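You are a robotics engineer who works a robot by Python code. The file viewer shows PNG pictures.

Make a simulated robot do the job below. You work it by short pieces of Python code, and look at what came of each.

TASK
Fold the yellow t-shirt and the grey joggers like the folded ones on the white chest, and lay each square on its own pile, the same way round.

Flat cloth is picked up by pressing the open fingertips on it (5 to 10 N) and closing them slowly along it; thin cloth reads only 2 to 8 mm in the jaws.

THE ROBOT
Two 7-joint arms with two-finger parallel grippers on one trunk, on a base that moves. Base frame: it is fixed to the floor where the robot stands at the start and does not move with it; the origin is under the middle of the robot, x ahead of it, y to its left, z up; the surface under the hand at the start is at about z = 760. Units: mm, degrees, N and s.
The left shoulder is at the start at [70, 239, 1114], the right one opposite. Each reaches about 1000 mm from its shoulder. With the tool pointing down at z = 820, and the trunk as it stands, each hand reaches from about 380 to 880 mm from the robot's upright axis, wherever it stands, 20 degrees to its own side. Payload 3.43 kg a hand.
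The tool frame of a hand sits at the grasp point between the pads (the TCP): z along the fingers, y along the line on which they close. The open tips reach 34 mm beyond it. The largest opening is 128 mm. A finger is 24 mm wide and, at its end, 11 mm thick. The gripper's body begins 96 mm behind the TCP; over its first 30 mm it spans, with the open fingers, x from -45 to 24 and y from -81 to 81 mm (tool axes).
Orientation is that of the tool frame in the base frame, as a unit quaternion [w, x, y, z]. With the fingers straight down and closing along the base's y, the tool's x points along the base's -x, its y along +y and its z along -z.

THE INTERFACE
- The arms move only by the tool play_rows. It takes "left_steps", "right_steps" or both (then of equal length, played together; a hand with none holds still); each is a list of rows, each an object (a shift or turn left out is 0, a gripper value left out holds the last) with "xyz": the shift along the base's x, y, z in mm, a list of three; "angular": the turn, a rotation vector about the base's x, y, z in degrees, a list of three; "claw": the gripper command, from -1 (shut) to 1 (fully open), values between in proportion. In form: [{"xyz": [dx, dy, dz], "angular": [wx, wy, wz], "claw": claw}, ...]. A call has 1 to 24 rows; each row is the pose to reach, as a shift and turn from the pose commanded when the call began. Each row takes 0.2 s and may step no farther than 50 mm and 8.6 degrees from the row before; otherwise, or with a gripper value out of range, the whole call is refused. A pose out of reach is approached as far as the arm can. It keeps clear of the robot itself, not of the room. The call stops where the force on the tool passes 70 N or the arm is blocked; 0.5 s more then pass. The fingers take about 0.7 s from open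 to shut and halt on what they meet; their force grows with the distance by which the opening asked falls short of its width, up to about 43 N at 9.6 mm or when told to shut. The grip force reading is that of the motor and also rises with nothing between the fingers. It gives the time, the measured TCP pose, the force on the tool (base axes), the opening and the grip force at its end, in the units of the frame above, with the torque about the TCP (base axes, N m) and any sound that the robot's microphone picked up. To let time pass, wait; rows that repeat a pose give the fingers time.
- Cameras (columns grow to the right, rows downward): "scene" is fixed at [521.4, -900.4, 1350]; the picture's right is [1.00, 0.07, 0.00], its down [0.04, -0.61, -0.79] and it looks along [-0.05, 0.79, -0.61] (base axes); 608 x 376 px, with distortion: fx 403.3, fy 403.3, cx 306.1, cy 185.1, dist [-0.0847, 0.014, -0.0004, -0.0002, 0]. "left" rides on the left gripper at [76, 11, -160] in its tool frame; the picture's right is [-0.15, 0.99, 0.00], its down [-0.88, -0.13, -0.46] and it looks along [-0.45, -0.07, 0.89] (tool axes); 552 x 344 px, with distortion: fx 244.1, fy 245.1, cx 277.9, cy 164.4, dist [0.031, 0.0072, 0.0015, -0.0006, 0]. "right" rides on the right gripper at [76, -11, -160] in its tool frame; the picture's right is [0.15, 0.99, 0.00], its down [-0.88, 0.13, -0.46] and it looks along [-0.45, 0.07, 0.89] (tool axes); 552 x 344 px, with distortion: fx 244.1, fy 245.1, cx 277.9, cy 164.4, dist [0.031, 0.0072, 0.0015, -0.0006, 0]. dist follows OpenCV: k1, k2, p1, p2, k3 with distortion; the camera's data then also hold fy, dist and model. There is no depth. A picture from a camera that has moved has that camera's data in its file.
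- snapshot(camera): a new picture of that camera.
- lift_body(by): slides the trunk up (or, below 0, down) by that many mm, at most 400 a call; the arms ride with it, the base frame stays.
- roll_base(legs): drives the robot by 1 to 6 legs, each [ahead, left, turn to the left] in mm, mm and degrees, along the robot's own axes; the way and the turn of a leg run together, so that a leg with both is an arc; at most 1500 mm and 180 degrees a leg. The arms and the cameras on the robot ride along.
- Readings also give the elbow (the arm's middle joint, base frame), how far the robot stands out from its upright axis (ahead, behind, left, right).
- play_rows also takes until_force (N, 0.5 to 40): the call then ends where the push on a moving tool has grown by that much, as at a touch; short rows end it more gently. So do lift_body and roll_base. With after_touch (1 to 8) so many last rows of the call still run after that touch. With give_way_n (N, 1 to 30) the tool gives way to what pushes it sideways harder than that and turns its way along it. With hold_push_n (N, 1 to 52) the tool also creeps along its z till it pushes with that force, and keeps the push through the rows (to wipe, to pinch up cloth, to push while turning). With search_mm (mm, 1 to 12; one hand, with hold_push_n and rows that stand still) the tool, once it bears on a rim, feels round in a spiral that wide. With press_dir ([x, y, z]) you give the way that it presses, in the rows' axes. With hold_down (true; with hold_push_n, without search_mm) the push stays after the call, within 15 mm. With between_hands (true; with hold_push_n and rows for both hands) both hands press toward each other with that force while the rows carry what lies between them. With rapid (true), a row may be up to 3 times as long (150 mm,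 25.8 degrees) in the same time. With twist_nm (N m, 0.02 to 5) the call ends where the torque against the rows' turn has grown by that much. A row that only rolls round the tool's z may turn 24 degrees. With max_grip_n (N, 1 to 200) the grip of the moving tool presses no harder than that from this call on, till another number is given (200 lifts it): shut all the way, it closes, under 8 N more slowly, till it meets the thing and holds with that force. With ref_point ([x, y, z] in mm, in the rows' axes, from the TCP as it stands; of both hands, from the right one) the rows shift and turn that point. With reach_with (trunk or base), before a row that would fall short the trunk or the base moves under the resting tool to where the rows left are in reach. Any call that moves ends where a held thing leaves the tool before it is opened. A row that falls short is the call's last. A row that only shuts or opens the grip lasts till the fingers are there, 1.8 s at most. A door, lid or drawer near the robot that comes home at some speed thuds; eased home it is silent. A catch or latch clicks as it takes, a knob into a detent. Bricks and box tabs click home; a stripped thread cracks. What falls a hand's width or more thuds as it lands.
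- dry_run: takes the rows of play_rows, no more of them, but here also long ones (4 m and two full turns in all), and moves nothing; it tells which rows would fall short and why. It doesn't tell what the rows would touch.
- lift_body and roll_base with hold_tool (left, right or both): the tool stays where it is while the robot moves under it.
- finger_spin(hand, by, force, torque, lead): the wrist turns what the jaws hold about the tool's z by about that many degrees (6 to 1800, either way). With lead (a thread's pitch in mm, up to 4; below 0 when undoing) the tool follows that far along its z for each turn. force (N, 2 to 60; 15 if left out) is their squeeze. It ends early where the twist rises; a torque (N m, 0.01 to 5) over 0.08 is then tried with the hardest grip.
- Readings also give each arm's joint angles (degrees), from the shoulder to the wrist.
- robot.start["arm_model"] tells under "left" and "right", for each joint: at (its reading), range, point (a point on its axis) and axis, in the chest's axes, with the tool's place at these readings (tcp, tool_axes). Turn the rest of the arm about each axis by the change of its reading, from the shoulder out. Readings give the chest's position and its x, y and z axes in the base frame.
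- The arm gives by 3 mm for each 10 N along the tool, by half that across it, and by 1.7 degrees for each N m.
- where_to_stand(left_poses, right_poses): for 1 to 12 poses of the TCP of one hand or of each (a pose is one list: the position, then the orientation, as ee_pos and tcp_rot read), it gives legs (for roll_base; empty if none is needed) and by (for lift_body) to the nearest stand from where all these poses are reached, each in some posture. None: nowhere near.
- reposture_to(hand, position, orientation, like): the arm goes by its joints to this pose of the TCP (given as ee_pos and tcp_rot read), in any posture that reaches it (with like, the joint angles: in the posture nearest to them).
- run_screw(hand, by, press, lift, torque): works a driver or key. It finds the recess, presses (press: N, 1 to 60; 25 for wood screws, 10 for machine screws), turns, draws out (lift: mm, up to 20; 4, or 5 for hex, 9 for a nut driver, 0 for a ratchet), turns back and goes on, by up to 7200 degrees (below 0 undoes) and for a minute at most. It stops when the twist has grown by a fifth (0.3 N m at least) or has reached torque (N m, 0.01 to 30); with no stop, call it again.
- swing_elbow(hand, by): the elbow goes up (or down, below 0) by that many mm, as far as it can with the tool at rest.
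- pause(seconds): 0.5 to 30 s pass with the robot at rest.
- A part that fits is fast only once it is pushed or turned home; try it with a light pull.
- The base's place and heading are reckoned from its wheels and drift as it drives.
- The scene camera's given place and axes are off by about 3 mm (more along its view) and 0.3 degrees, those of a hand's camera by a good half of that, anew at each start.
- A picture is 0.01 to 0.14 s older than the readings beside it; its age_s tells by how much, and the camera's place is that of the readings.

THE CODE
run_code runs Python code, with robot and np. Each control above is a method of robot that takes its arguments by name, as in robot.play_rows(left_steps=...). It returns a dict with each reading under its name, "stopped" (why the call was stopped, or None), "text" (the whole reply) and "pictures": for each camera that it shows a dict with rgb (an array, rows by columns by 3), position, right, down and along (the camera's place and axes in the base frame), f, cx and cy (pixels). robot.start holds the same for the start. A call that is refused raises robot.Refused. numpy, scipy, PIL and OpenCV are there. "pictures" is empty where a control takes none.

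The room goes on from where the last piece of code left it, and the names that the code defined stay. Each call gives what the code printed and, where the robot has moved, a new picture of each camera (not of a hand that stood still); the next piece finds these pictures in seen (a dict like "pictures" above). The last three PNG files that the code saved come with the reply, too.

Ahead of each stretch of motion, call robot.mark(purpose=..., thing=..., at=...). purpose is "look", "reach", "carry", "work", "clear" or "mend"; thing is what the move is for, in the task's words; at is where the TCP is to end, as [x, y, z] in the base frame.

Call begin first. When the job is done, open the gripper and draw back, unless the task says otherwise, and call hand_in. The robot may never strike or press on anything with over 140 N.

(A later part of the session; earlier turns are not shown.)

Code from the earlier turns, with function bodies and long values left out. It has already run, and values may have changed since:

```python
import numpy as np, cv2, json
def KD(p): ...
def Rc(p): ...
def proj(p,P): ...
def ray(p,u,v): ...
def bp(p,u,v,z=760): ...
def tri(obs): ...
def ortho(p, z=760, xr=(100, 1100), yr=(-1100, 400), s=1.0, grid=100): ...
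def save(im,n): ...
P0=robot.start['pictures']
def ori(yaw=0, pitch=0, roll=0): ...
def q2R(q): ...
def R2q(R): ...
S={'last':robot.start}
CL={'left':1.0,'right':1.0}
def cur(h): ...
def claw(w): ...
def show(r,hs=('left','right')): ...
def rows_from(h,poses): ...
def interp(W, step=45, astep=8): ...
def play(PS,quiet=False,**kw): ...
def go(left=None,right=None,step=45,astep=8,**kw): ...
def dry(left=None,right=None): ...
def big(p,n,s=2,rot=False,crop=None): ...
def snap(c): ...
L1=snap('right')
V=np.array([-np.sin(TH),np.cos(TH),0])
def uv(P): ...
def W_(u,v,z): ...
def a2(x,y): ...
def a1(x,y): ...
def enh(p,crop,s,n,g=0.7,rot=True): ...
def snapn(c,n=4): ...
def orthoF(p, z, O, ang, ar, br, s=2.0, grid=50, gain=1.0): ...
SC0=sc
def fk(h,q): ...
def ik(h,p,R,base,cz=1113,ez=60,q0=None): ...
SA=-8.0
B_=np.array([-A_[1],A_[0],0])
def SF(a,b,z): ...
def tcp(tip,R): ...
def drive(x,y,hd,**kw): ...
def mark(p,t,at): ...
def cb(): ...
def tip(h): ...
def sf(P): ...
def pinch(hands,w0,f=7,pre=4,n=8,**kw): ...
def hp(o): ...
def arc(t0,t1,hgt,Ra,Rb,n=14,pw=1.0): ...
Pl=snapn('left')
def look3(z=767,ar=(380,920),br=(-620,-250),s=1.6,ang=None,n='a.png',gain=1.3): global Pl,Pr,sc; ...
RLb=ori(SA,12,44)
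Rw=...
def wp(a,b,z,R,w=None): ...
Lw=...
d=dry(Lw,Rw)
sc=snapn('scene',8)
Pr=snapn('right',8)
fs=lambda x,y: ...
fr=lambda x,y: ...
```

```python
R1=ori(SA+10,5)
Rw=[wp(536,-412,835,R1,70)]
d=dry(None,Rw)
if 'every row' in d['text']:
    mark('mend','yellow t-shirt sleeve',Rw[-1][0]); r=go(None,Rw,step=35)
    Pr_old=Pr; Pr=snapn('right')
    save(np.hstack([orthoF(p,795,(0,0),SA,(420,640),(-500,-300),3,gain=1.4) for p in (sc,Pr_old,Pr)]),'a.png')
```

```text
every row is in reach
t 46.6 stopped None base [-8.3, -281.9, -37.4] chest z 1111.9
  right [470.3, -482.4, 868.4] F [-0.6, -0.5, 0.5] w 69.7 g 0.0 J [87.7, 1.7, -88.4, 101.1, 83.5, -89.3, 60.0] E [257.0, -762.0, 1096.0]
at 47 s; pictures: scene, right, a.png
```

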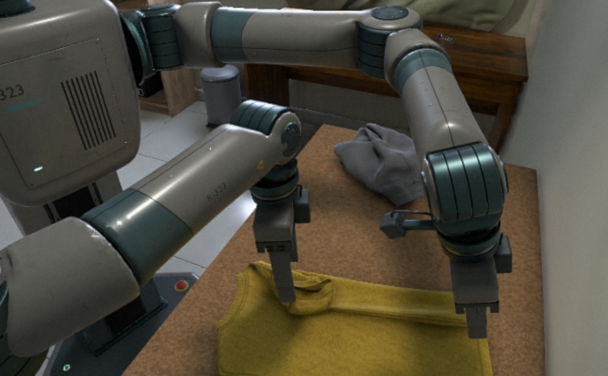

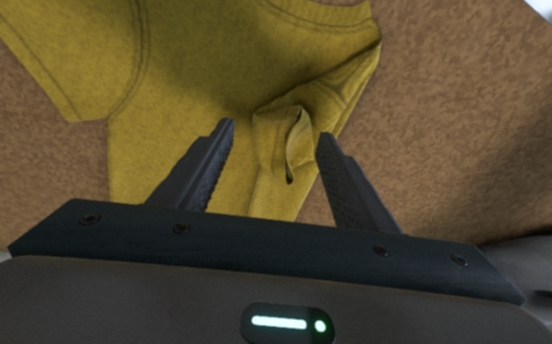

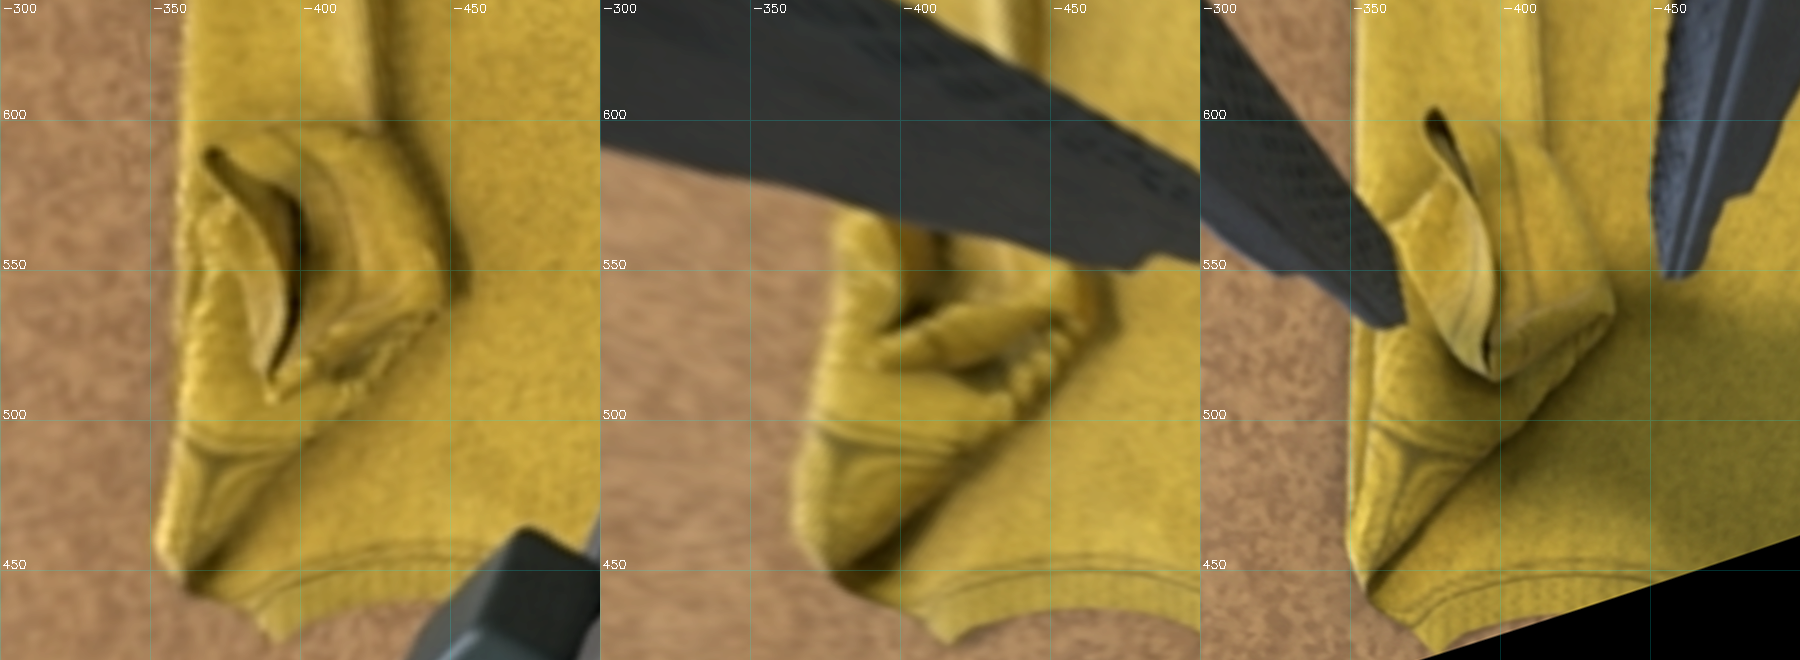

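```python
R1=ori(SA+5,5)
mark('mend','yellow t-shirt sleeve',tcp(SF(530,-400,786),R1))
r=go(None,[wp(530,-400,786,R1,50)],step=15)
def grip(hands,w,n=4,**kw):
    args={h+'_steps':[{'claw':CL[h]+(claw(w)-CL[h])*k/n} for k in range(1,n+1)] for h in hands}
    r=robot.play_rows(**args,**kw); S['last']=r
    for h in hands: CL[h]=claw(w)
    show(r,hands); return r
r=grip(('right',),0,3)
if r['right_grip_width']>0.8:
    Rw=[wp(532,-445,800,ori(SA+5,5,20)),wp(533,-478,790,ori(SA+5,5,38))]
    mark('mend','yellow t-shirt sleeve',Rw[-1][0]); r=go(None,Rw,step=12)
look3(z=772)
```

```text
t 48.4 stopped None base [-8.3, -281.9, -37.4] chest z 1111.9
  right [466.5, -469.3, 819.8] F [-0.5, -0.3, 0.7] w 49.8 g 0.0 J [83.6, 0.4, -91.6, 101.2, 78.4, -87.5, 66.1] E [261.0, -753.0, 1064.0]
t 50.2 stopped None base [-8.3, -281.9, -37.4] chest z 1111.9
  right [466.8, -470.3, 819.9] F [-0.4, 0.2, 0.4] w 2.5 g 38.5 J [83.6, 0.4, -91.6, 100.9, 78.6, -87.6, 65.8] E [261.0, -753.0, 1064.0]
t 52.6 stopped None base [-8.3, -281.9, -37.4] chest z 1112.4
  right [457.4, -568.8, 817.0] F [-1.2, 1.3, 1.1] w 2.5 g 38.5 J [69.0, 22.6, -75.8, 95.0, 100.4, -72.3, 29.9] E [127.0, -858.0, 974.0]
at 53 s; pictures: scene, right, a.png
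```

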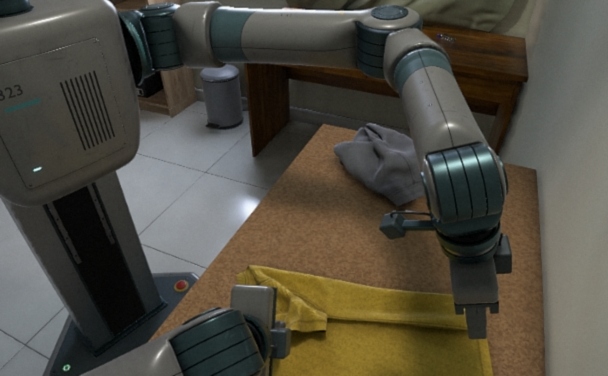

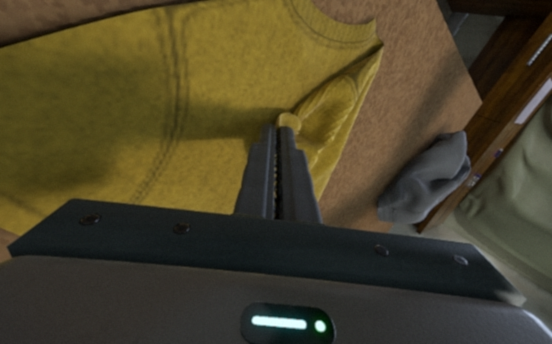

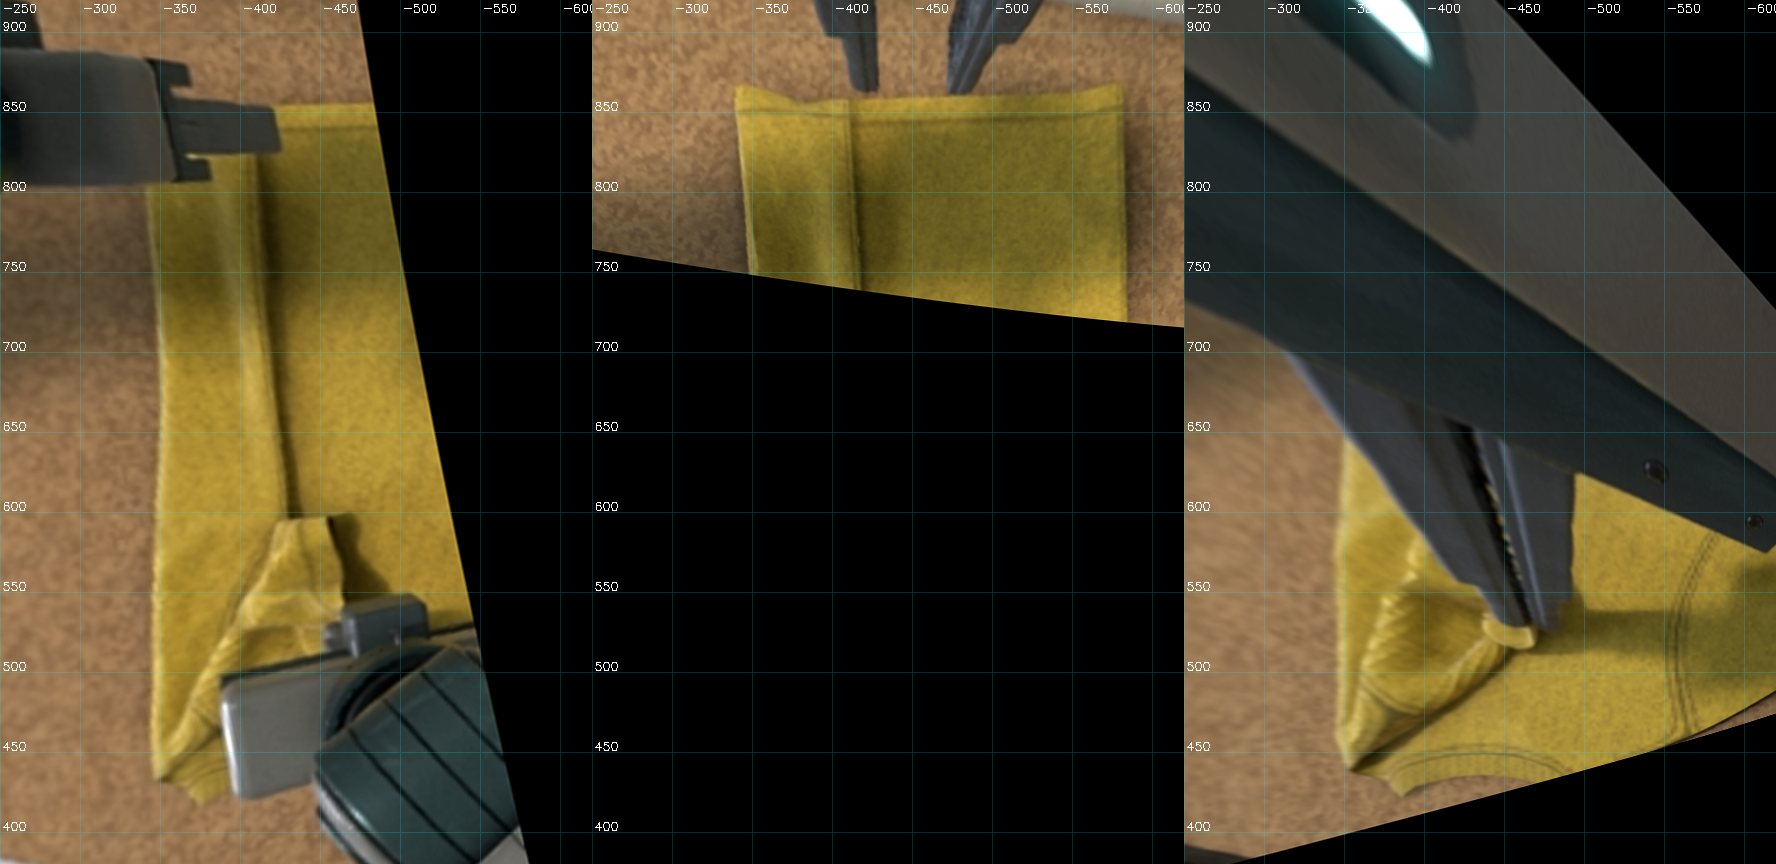

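```python
Rq=ori(SA+5,5,38)
Rw=[wp(533,-480,788,Rq,14),wp(533,-495,788,Rq,22),wp(535,-540,815,ori(SA+5,5,25),30),wp(545,-610,850,ori(SA+10,5,5),40)]
mark('clear','yellow t-shirt sleeve',Rw[-1][0]); r=go(None,Rw,step=[1.5,8,25,35])
look3(z=768,br=(-700,-300),s=1.5); enh(sc,(225,245,385,355),8,'b.png',g=1,rot=False); enh(Pr,(250,0,500,230),4,'c.png',g=1)
```

```text
t 55.7 stopped None base [-8.3, -281.9, -37.4] chest z 1114.2
  right [451.9, -682.1, 883.5] F [-0.8, -0.2, 0.3] w 39.5 g 0.0 J [86.2, 23.7, -83.7, 98.6, 88.1, -88.0, 35.0] E [139.0, -877.0, 1092.0]
at 56 s; pictures: scene, right, a.png, b.png, c.png
```

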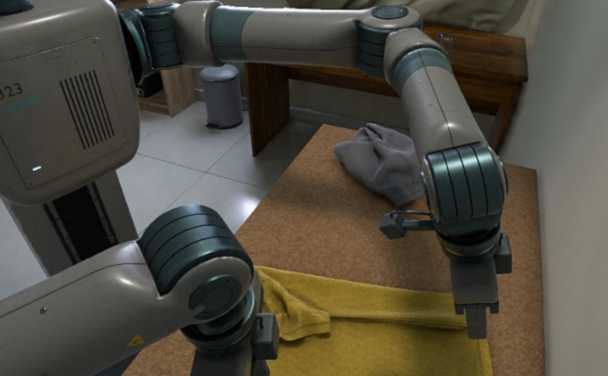

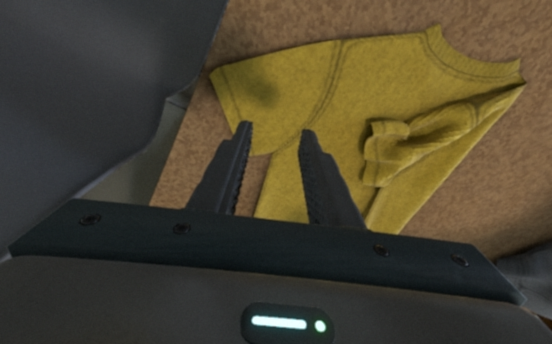

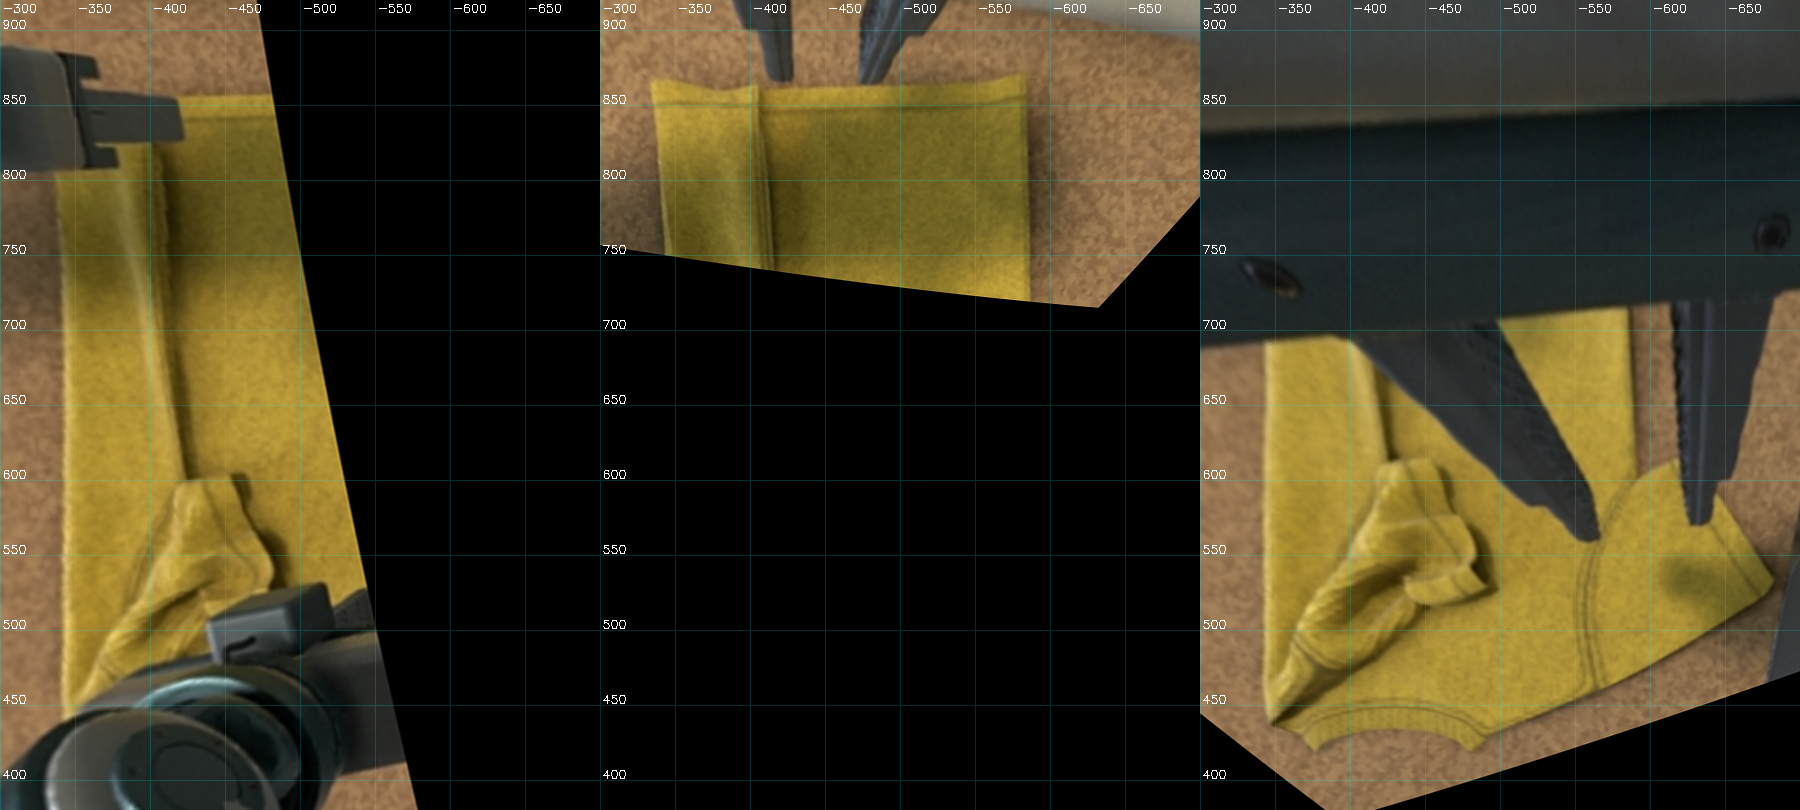

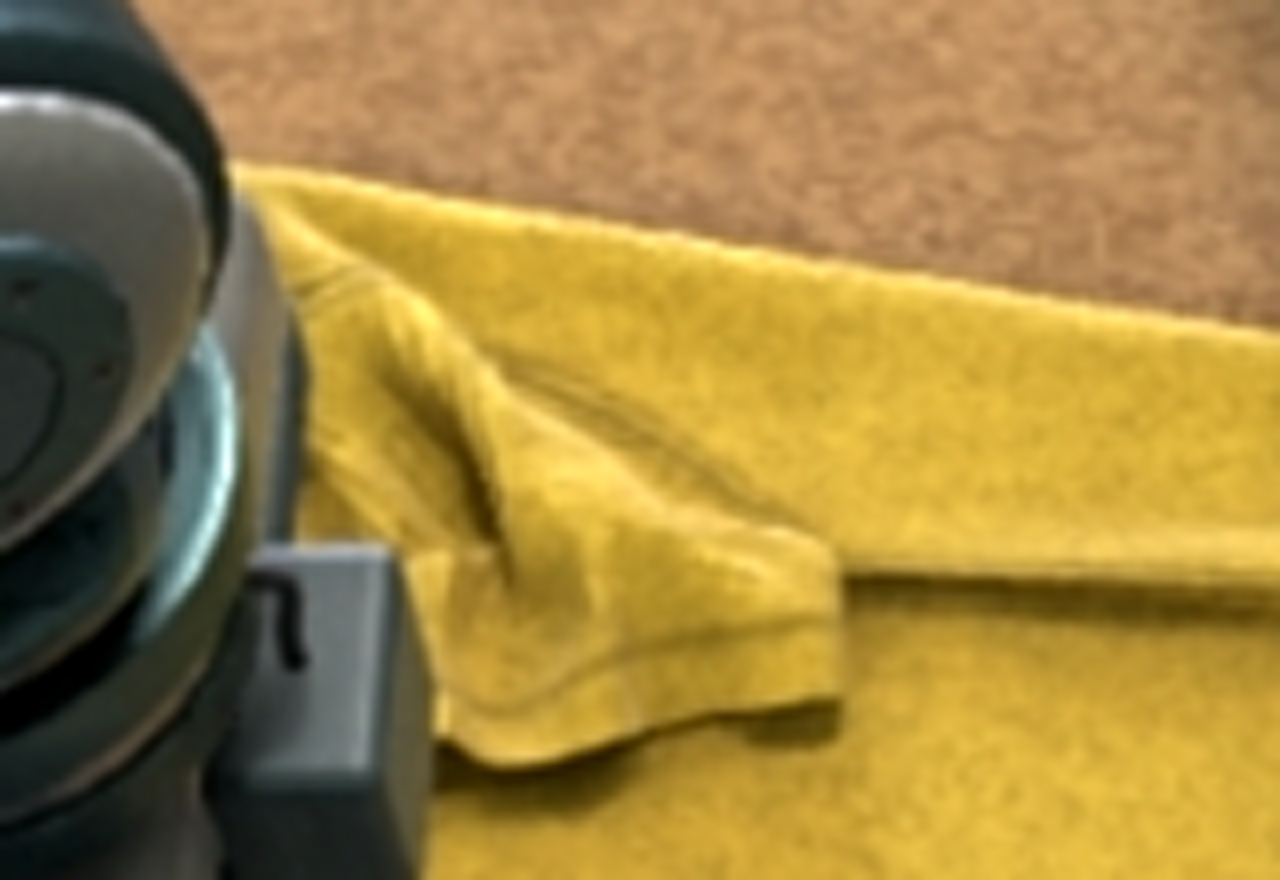

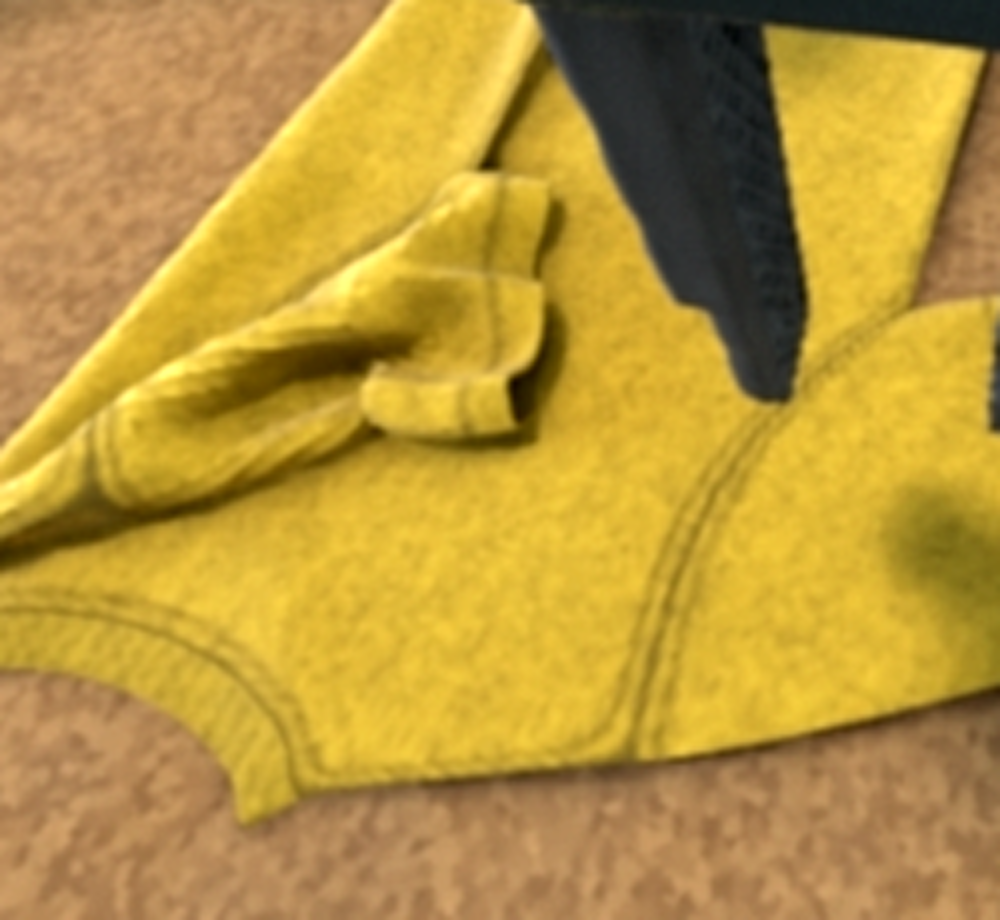

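```python
RL=ori(SA,16,2); RR=ori(SA+8,3,2)
Lw=[wp(848,-568,790,RL,30)]; Rw=[wp(539,-666,790,RR,30)]
d=dry(Lw+[wp(848,-568,763,RL,30)],Rw+[wp(539,-666,763,RR,30)])
if 'every row' in d['text']:
    mark('reach','yellow t-shirt',Lw[-1][0]); r=go(Lw,Rw,step=30)
    look3(z=765,br=(-720,-420),s=1.9)
```

```text
every row is in reach
t 57.5 stopped None base [-8.3, -281.8, -37.4] chest z 1114.2
  left [750.9, -680.7, 822.9] F [-1.4, 0.1, 0.7] w 28.6 g 0.1 J [87.5, 9.9, -96.6, 47.2, 76.9, -78.9, 69.7] E [561.0, -363.0, 1092.0]
  right [439.2, -736.2, 823.8] F [-0.3, 0.0, 0.0] w 30.0 g 0.1 J [82.4, 26.8, -86.8, 95.5, 83.1, -86.8, 31.0] E [118.0, -887.0, 1064.0]
at 57 s; pictures: scene, right, left, a.png
```

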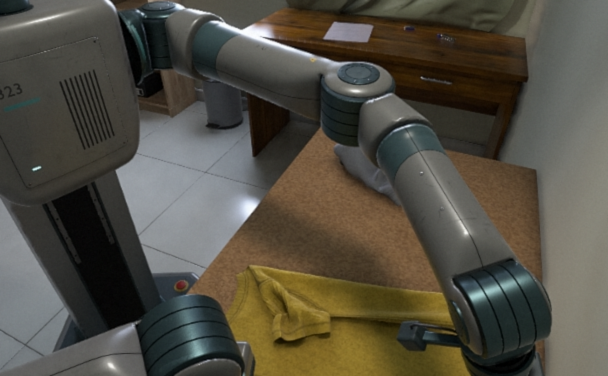

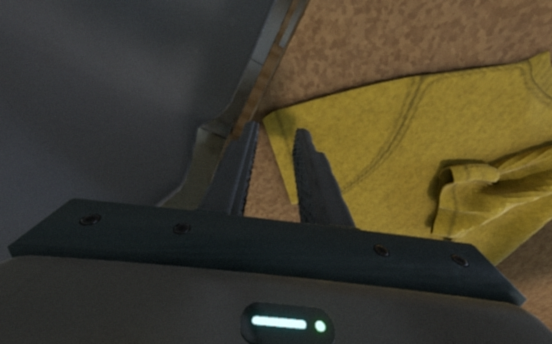

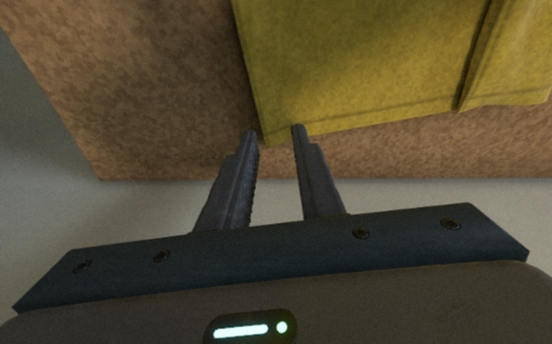

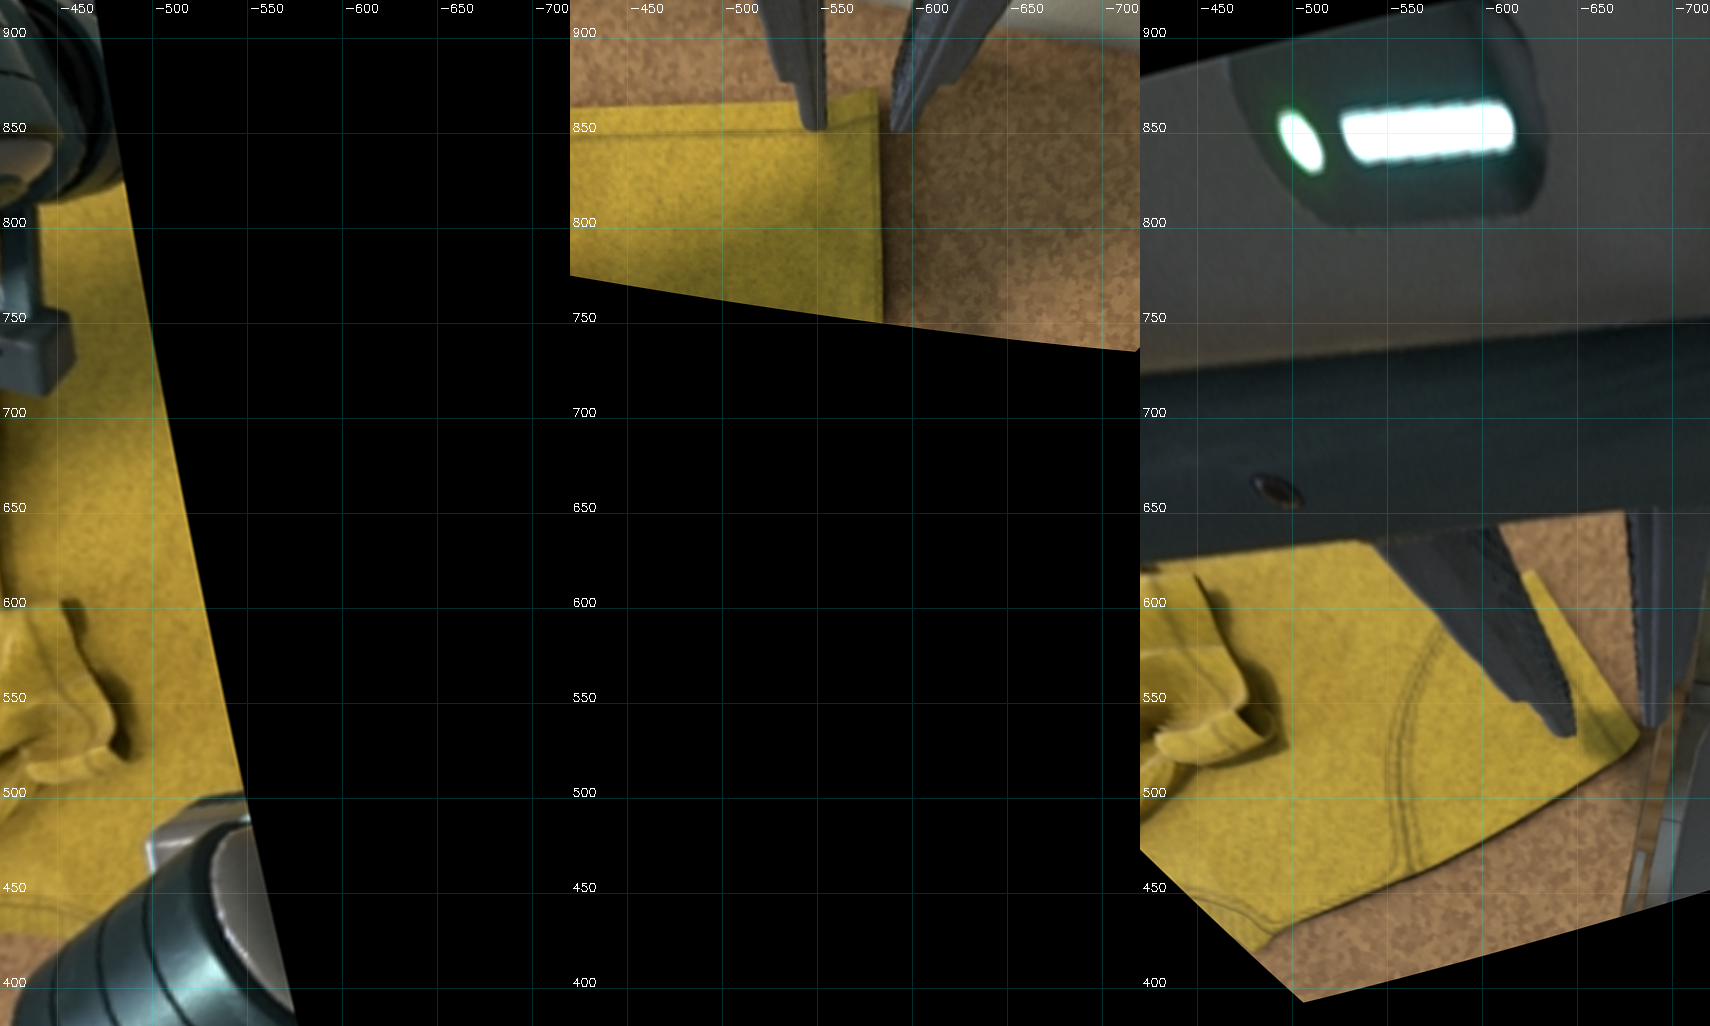

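```python
def pinch(hands,w0,f=7,pre=3,n=7,shift=None,**kw):
    args={}
    for h in hands:
        w=w0[h] if isinstance(w0,dict) else w0
        s=np.zeros(3) if shift is None else np.asarray(shift[h],float)
        args[h+'_steps']=[{'claw':claw(w)}]*pre+[{'claw':claw(w*(1-k/n)),'xyz':[float(a) for a in s*k/n]} for k in range(1,n+1)]+[{'claw':-1.0,'xyz':[float(a) for a in s]}]
    r=robot.play_rows(**args,hold_push_n=f,press_dir=[0,0,-1],**kw); S['last']=r
    for h in hands: CL[h]=-1.0
    show(r,hands); return r
mark('reach','yellow t-shirt',wp(852,-568,764,RL)[0])
r=go([wp(852,-568,768,RL)],[wp(538,-667,766,RR)],step=12)
if not r['stopped']:
    r=pinch(('left','right'),30,shift={'left':B_*11,'right':B_*11}); print(sf(tip('left')),sf(tip('right')))
    look3(z=765,br=(-720,-420),s=1.9)
```

```text
t 58.4 stopped None base [-8.3, -281.9, -37.4] chest z 1113.9
  left [755.2, -681.0, 800.6] F [-1.3, -0.5, 0.6] w 28.6 g 0.1 J [85.7, 9.5, -96.6, 45.1, 76.2, -76.9, 68.3] E [558.0, -366.0, 1078.0]
  right [438.3, -735.8, 800.2] F [-0.3, -0.3, 0.5] w 30.0 g 0.0 J [81.1, 26.7, -88.4, 95.2, 81.8, -84.7, 30.9] E [117.0, -886.0, 1054.0]
t 61.2 stopped None base [-8.3, -281.9, -37.4] chest z 1113.9
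  left [755.9, -672.7, 797.5] F [-1.2, -3.2, 6.0] w 2.5 g 43.4 J [85.3, 11.2, -96.3, 47.7, 75.5, -76.6, 69.2] E [565.0, -355.0, 1076.0]
  right [439.5, -727.4, 796.2] F [-1.6, -3.7, 7.2] w 2.8 g 4.4 J [80.6, 25.9, -88.5, 95.3, 81.1, -84.7, 31.8] E [122.0, -882.0, 1050.0]
[ 851.6 -560.   764.9] [ 538.1 -657.8  762.3]
at 61 s; pictures: scene, right, left, a.png
```

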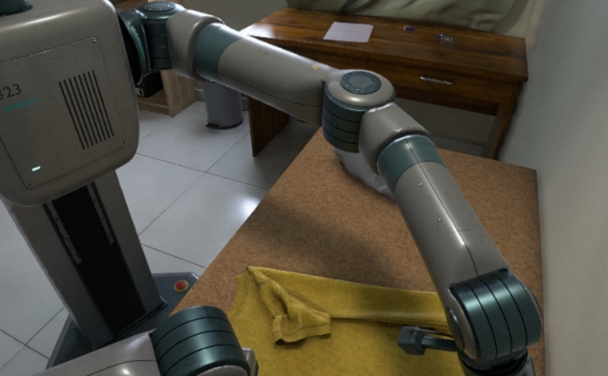

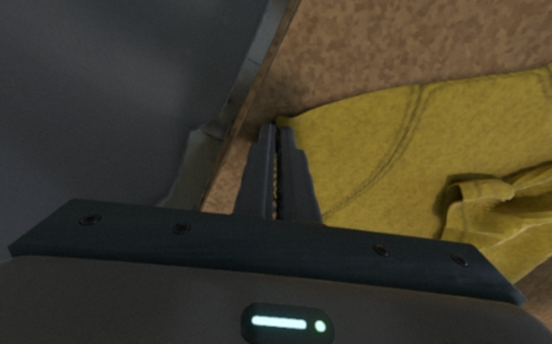

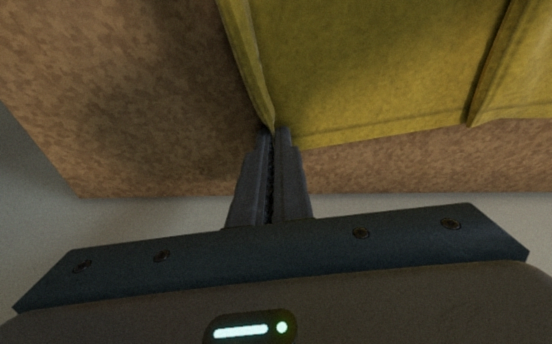

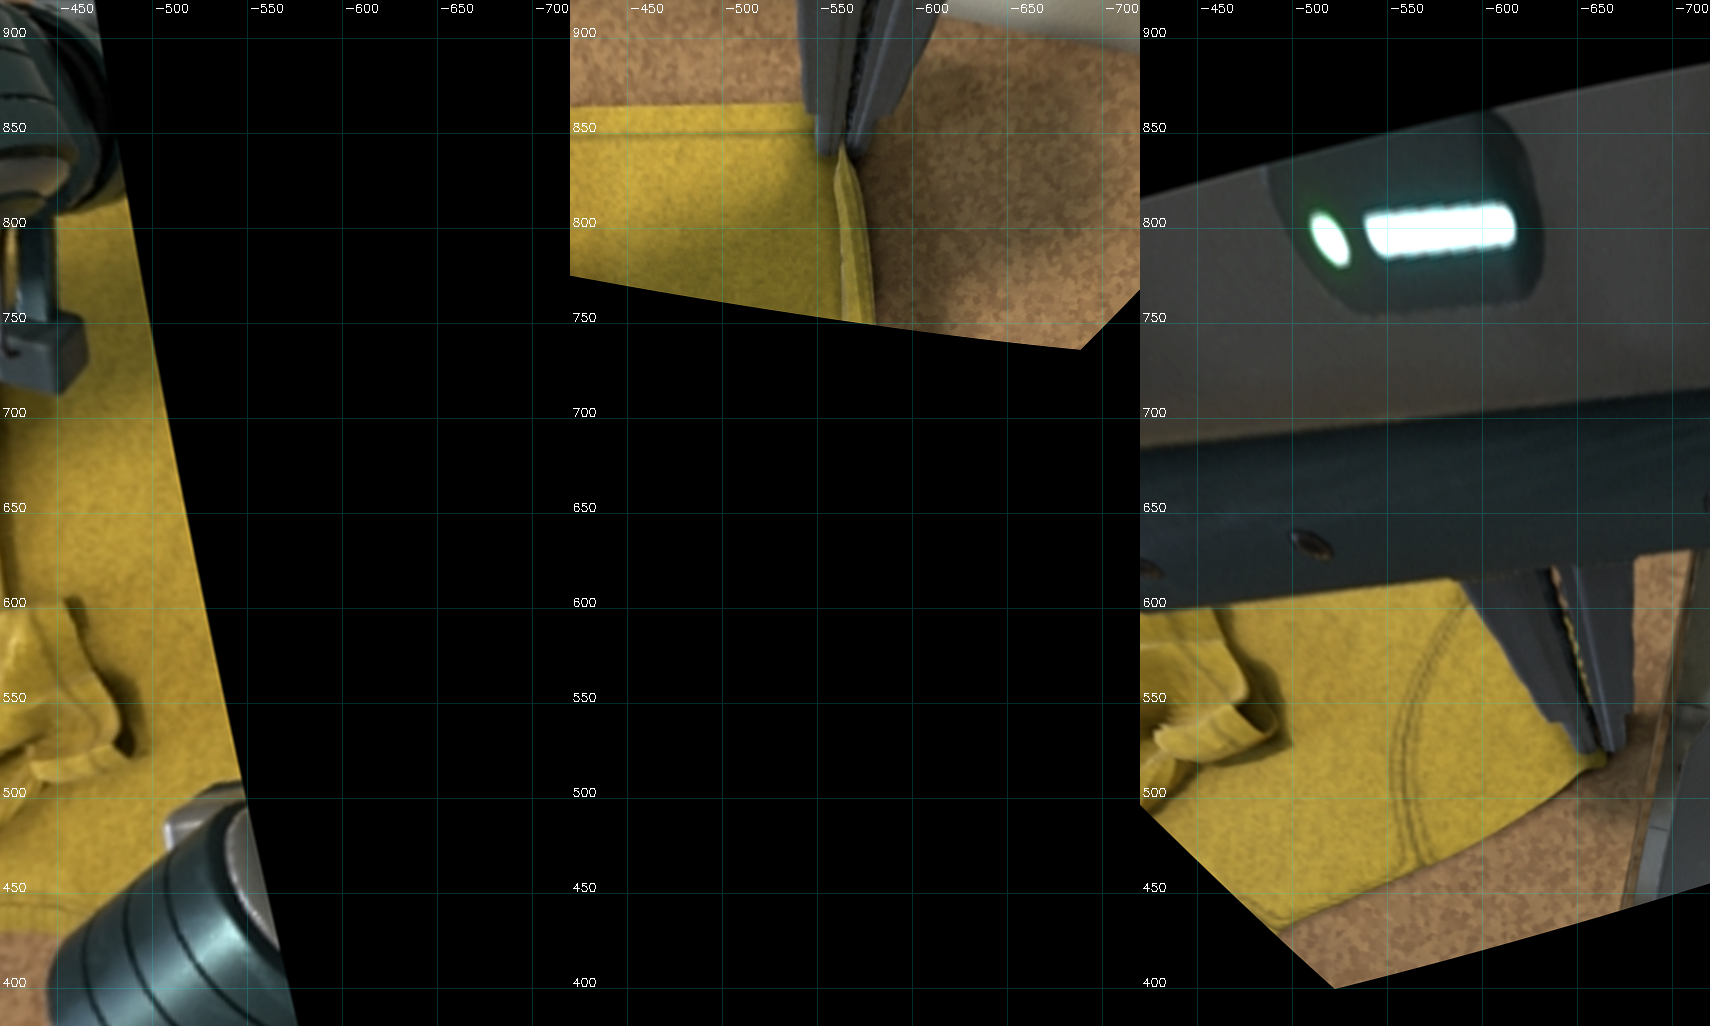

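```python
RLb=ori(SA,14,-40); RRb=ori(SA+5,8,-30)
Lw=arc(tip('left'),SF(851,-490,784),24,RL,RLb,n=17,pw=1.25)
Rw=arc(tip('right'),SF(534,-400,804),80,RR,RRb,n=17,pw=1.4)
Lw=[(p,R,-1.0) for p,R,_ in Lw]; Rw=[(p,R,-1.0) for p,R,_ in Rw]
d=dry(Lw,Rw)
if 'every row' in d['text']:
    mark('work','yellow t-shirt',Lw[-1][0]); r=play({'left':Lw,'right':Rw})
    look3(z=768,br=(-600,-280),s=1.8)
```

```text
every row is in reach
t 65.5 stopped None base [-8.3, -281.9, -37.4] chest z 1113.4
  left [772.6, -577.7, 805.6] F [-1.0, -0.9, 0.1] w 2.5 g 43.3 J [72.6, 44.1, -80.4, 79.7, 86.9, -44.1, 55.5] E [615.0, -112.0, 1020.0]
  right [470.4, -450.3, 830.7] F [0.4, -2.1, 0.6] w 2.8 g 4.4 J [95.8, -18.4, -107.0, 93.8, 80.4, -98.3, 79.5] E [319.0, -627.0, 1144.0]
at 66 s; pictures: scene, right, left, a.png
```

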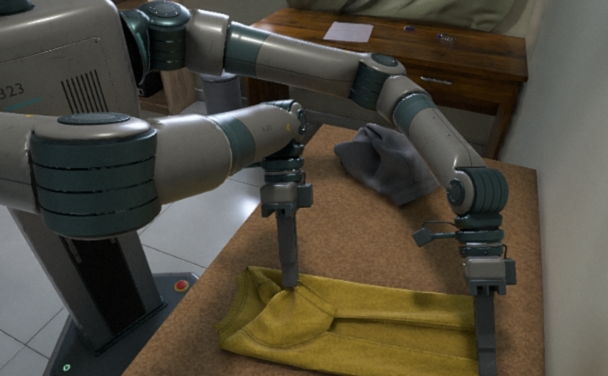

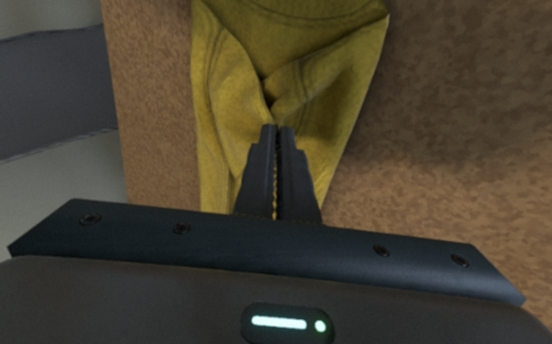

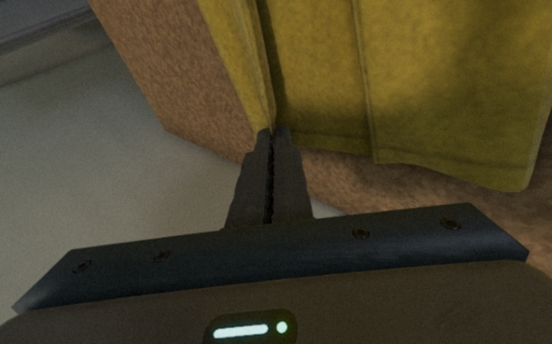

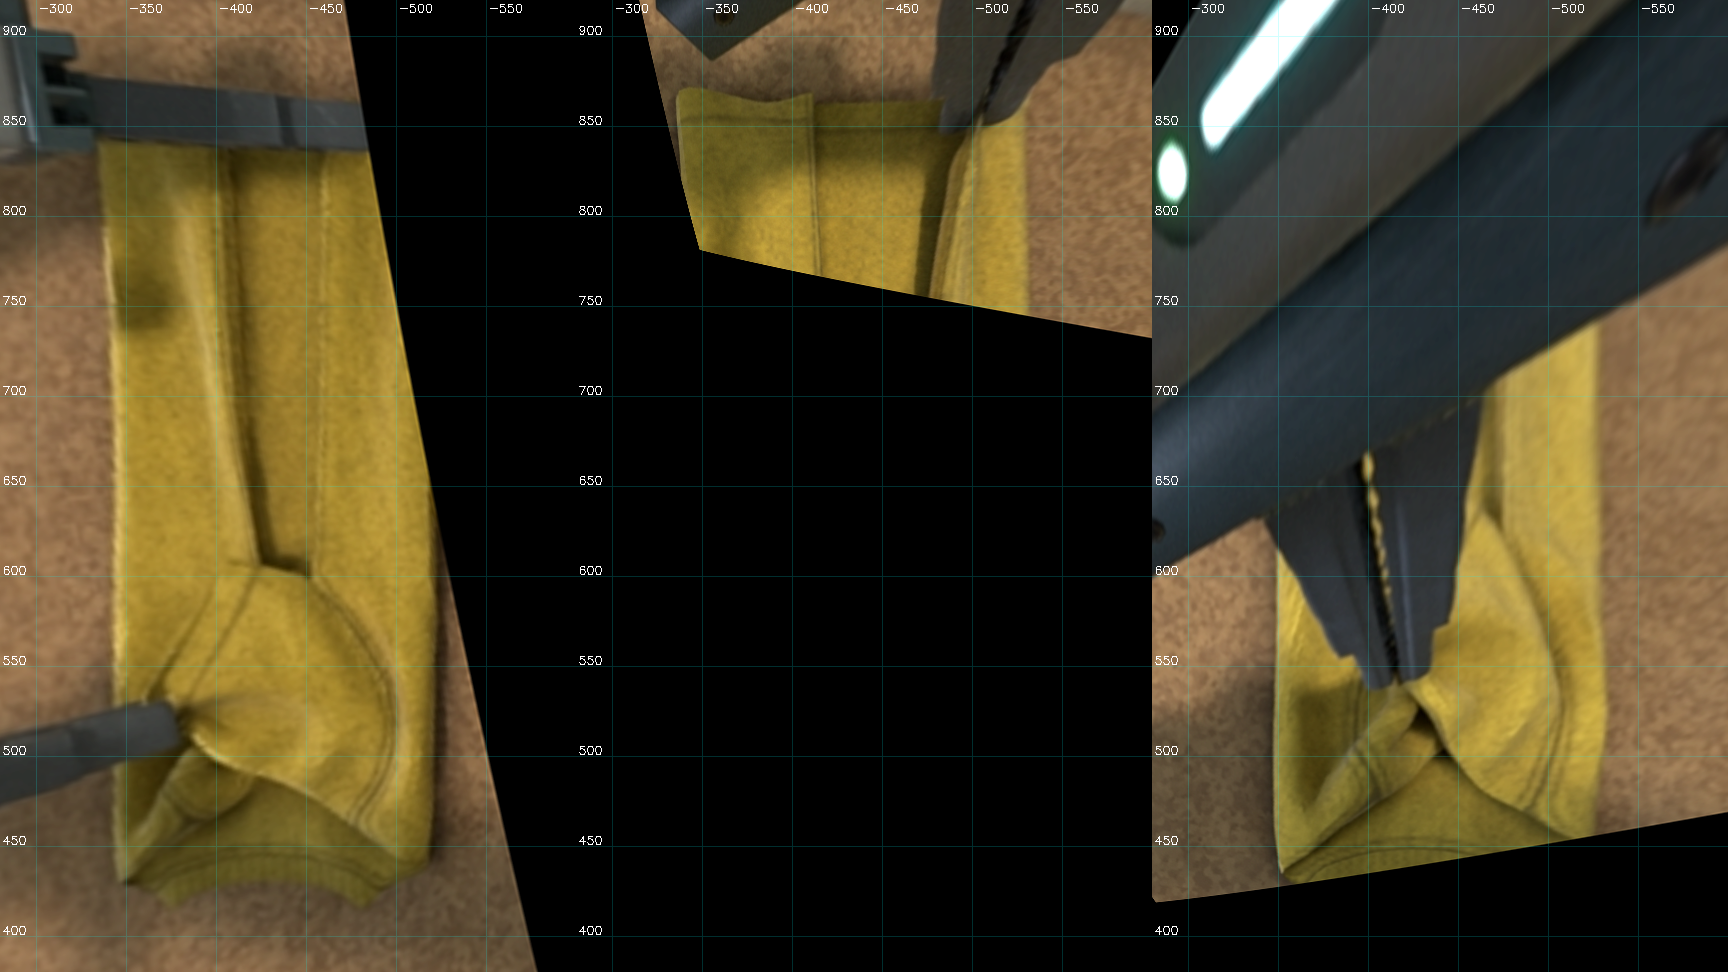

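```python
RRb=ori(SA+5,8,-27)
Lw=[wp(851,-462,781,RLb)]; Rw=[wp(533,-384,797,RRb)]
d=dry(Lw,Rw)
if 'every row' in d['text']:
    mark('work','yellow t-shirt',Lw[-1][0]); r=go(Lw,Rw,step=8)
    look3(z=768,br=(-600,-280),s=1.8)
```

```text
every row is in reach
t 66.9 stopped None base [-8.3, -281.9, -37.4] chest z 1113.4
  left [775.0, -553.1, 805.9] F [-1.3, -1.2, -0.4] w 2.5 g 43.2 J [71.5, 47.2, -79.5, 82.0, 87.8, -43.8, 54.1] E [612.0, -88.0, 1020.0]
  right [470.6, -440.2, 826.7] F [0.0, -1.9, 0.4] w 2.8 g 4.5 J [94.9, -18.3, -106.2, 93.7, 80.2, -97.2, 79.8] E [319.0, -628.0, 1139.0]
at 67 s; pictures: scene, right, left, a.png
```

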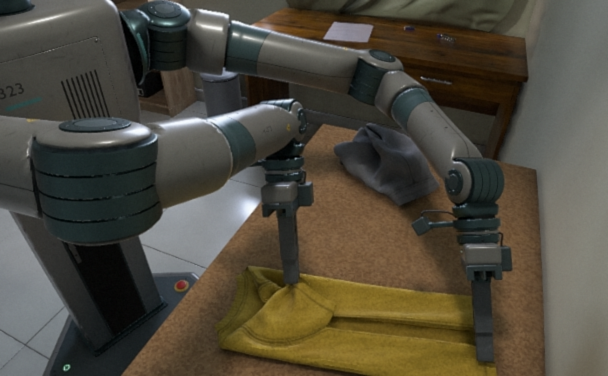

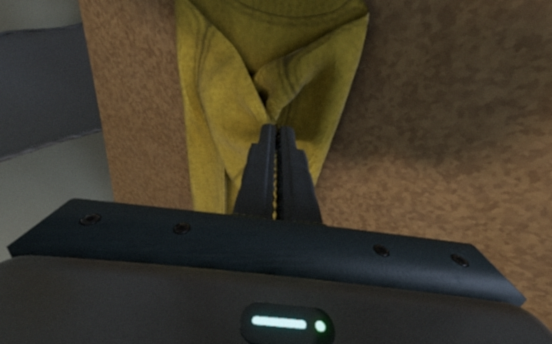

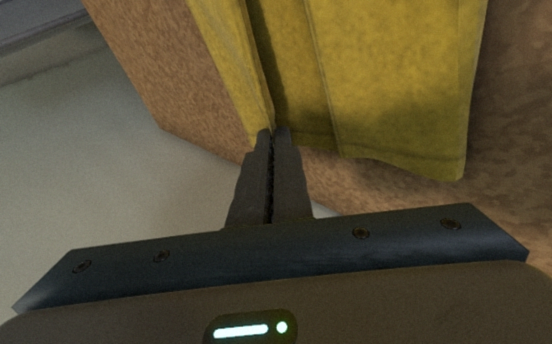

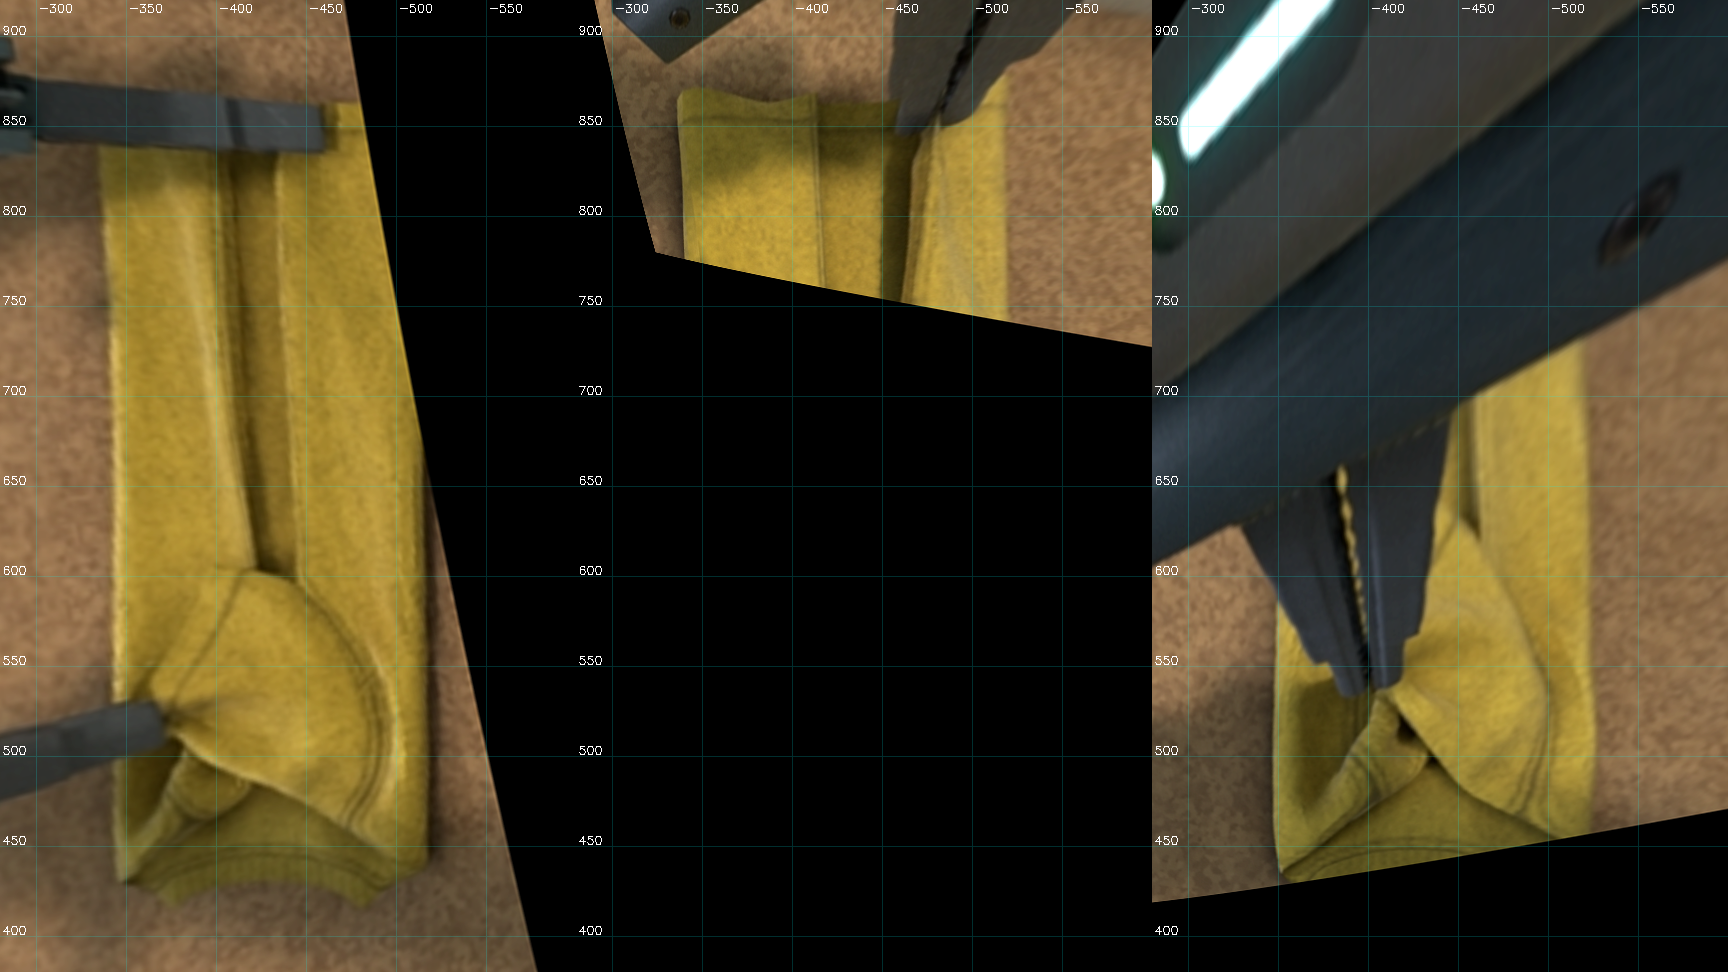

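```python
Lw=[wp(851,-455,781,RLb,14),wp(851,-443,783,RLb,20),wp(849,-415,790,RLb,20),wp(800,-370,880,ori(SA-30,18,-10),34)]
Rw=[wp(533,-382,797,RRb,14),wp(533,-372,797,ori(SA+5,8,-24),20),wp(533,-350,803,ori(SA+5,8,-18),20),wp(520,-470,900,ori(SA+30,15,0),34)]
d=dry(Lw,Rw)
if 'every row' in d['text']:
    mark('clear','yellow t-shirt',Lw[-1][0]); r=go(Lw,Rw,step=[4,6,15,40])
    look3(z=768,br=(-600,-280),s=1.8)
print([uv(bp(P0['left'],u/2,v/2,0)).round() for u,v in [(688,328),(735,337)]])
dd=ray(L1,457,160); p=L1['position']
for vv in (-1140,-1160): print(uv(p+dd*(vv-p@V)/(dd@V)).round())
print([uv(bp(SC0,u/2,v/2,760)).round() for u,v in [(1055,155),(1050,78)]])
```

```text
every row is in reach
t 70.5 stopped None base [-8.2, -281.8, -37.4] chest z 1113.7
  left [736.8, -466.5, 912.2] F [-1.1, -0.4, -0.3] w 34.4 g 0.0 J [88.7, 51.9, -84.5, 95.9, 84.7, -74.7, 42.1] E [619.0, -62.0, 1111.0]
  right [441.6, -540.8, 933.7] F [-0.3, -0.1, 1.2] w 33.9 g 0.0 J [96.2, 15.6, -89.0, 113.4, 87.0, -78.4, 39.2] E [186.0, -838.0, 1160.0]
[array([1062.,  635.,    0.]), array([1063.,  768.,    0.])]
[ 1015. -1140.   936.]
[ 1026. -1160.   929.]
[array([1004.,  986.,  760.]), array([1006., 1510.,  760.])]
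at 70 s; pictures: scene, right, left, a.png
```

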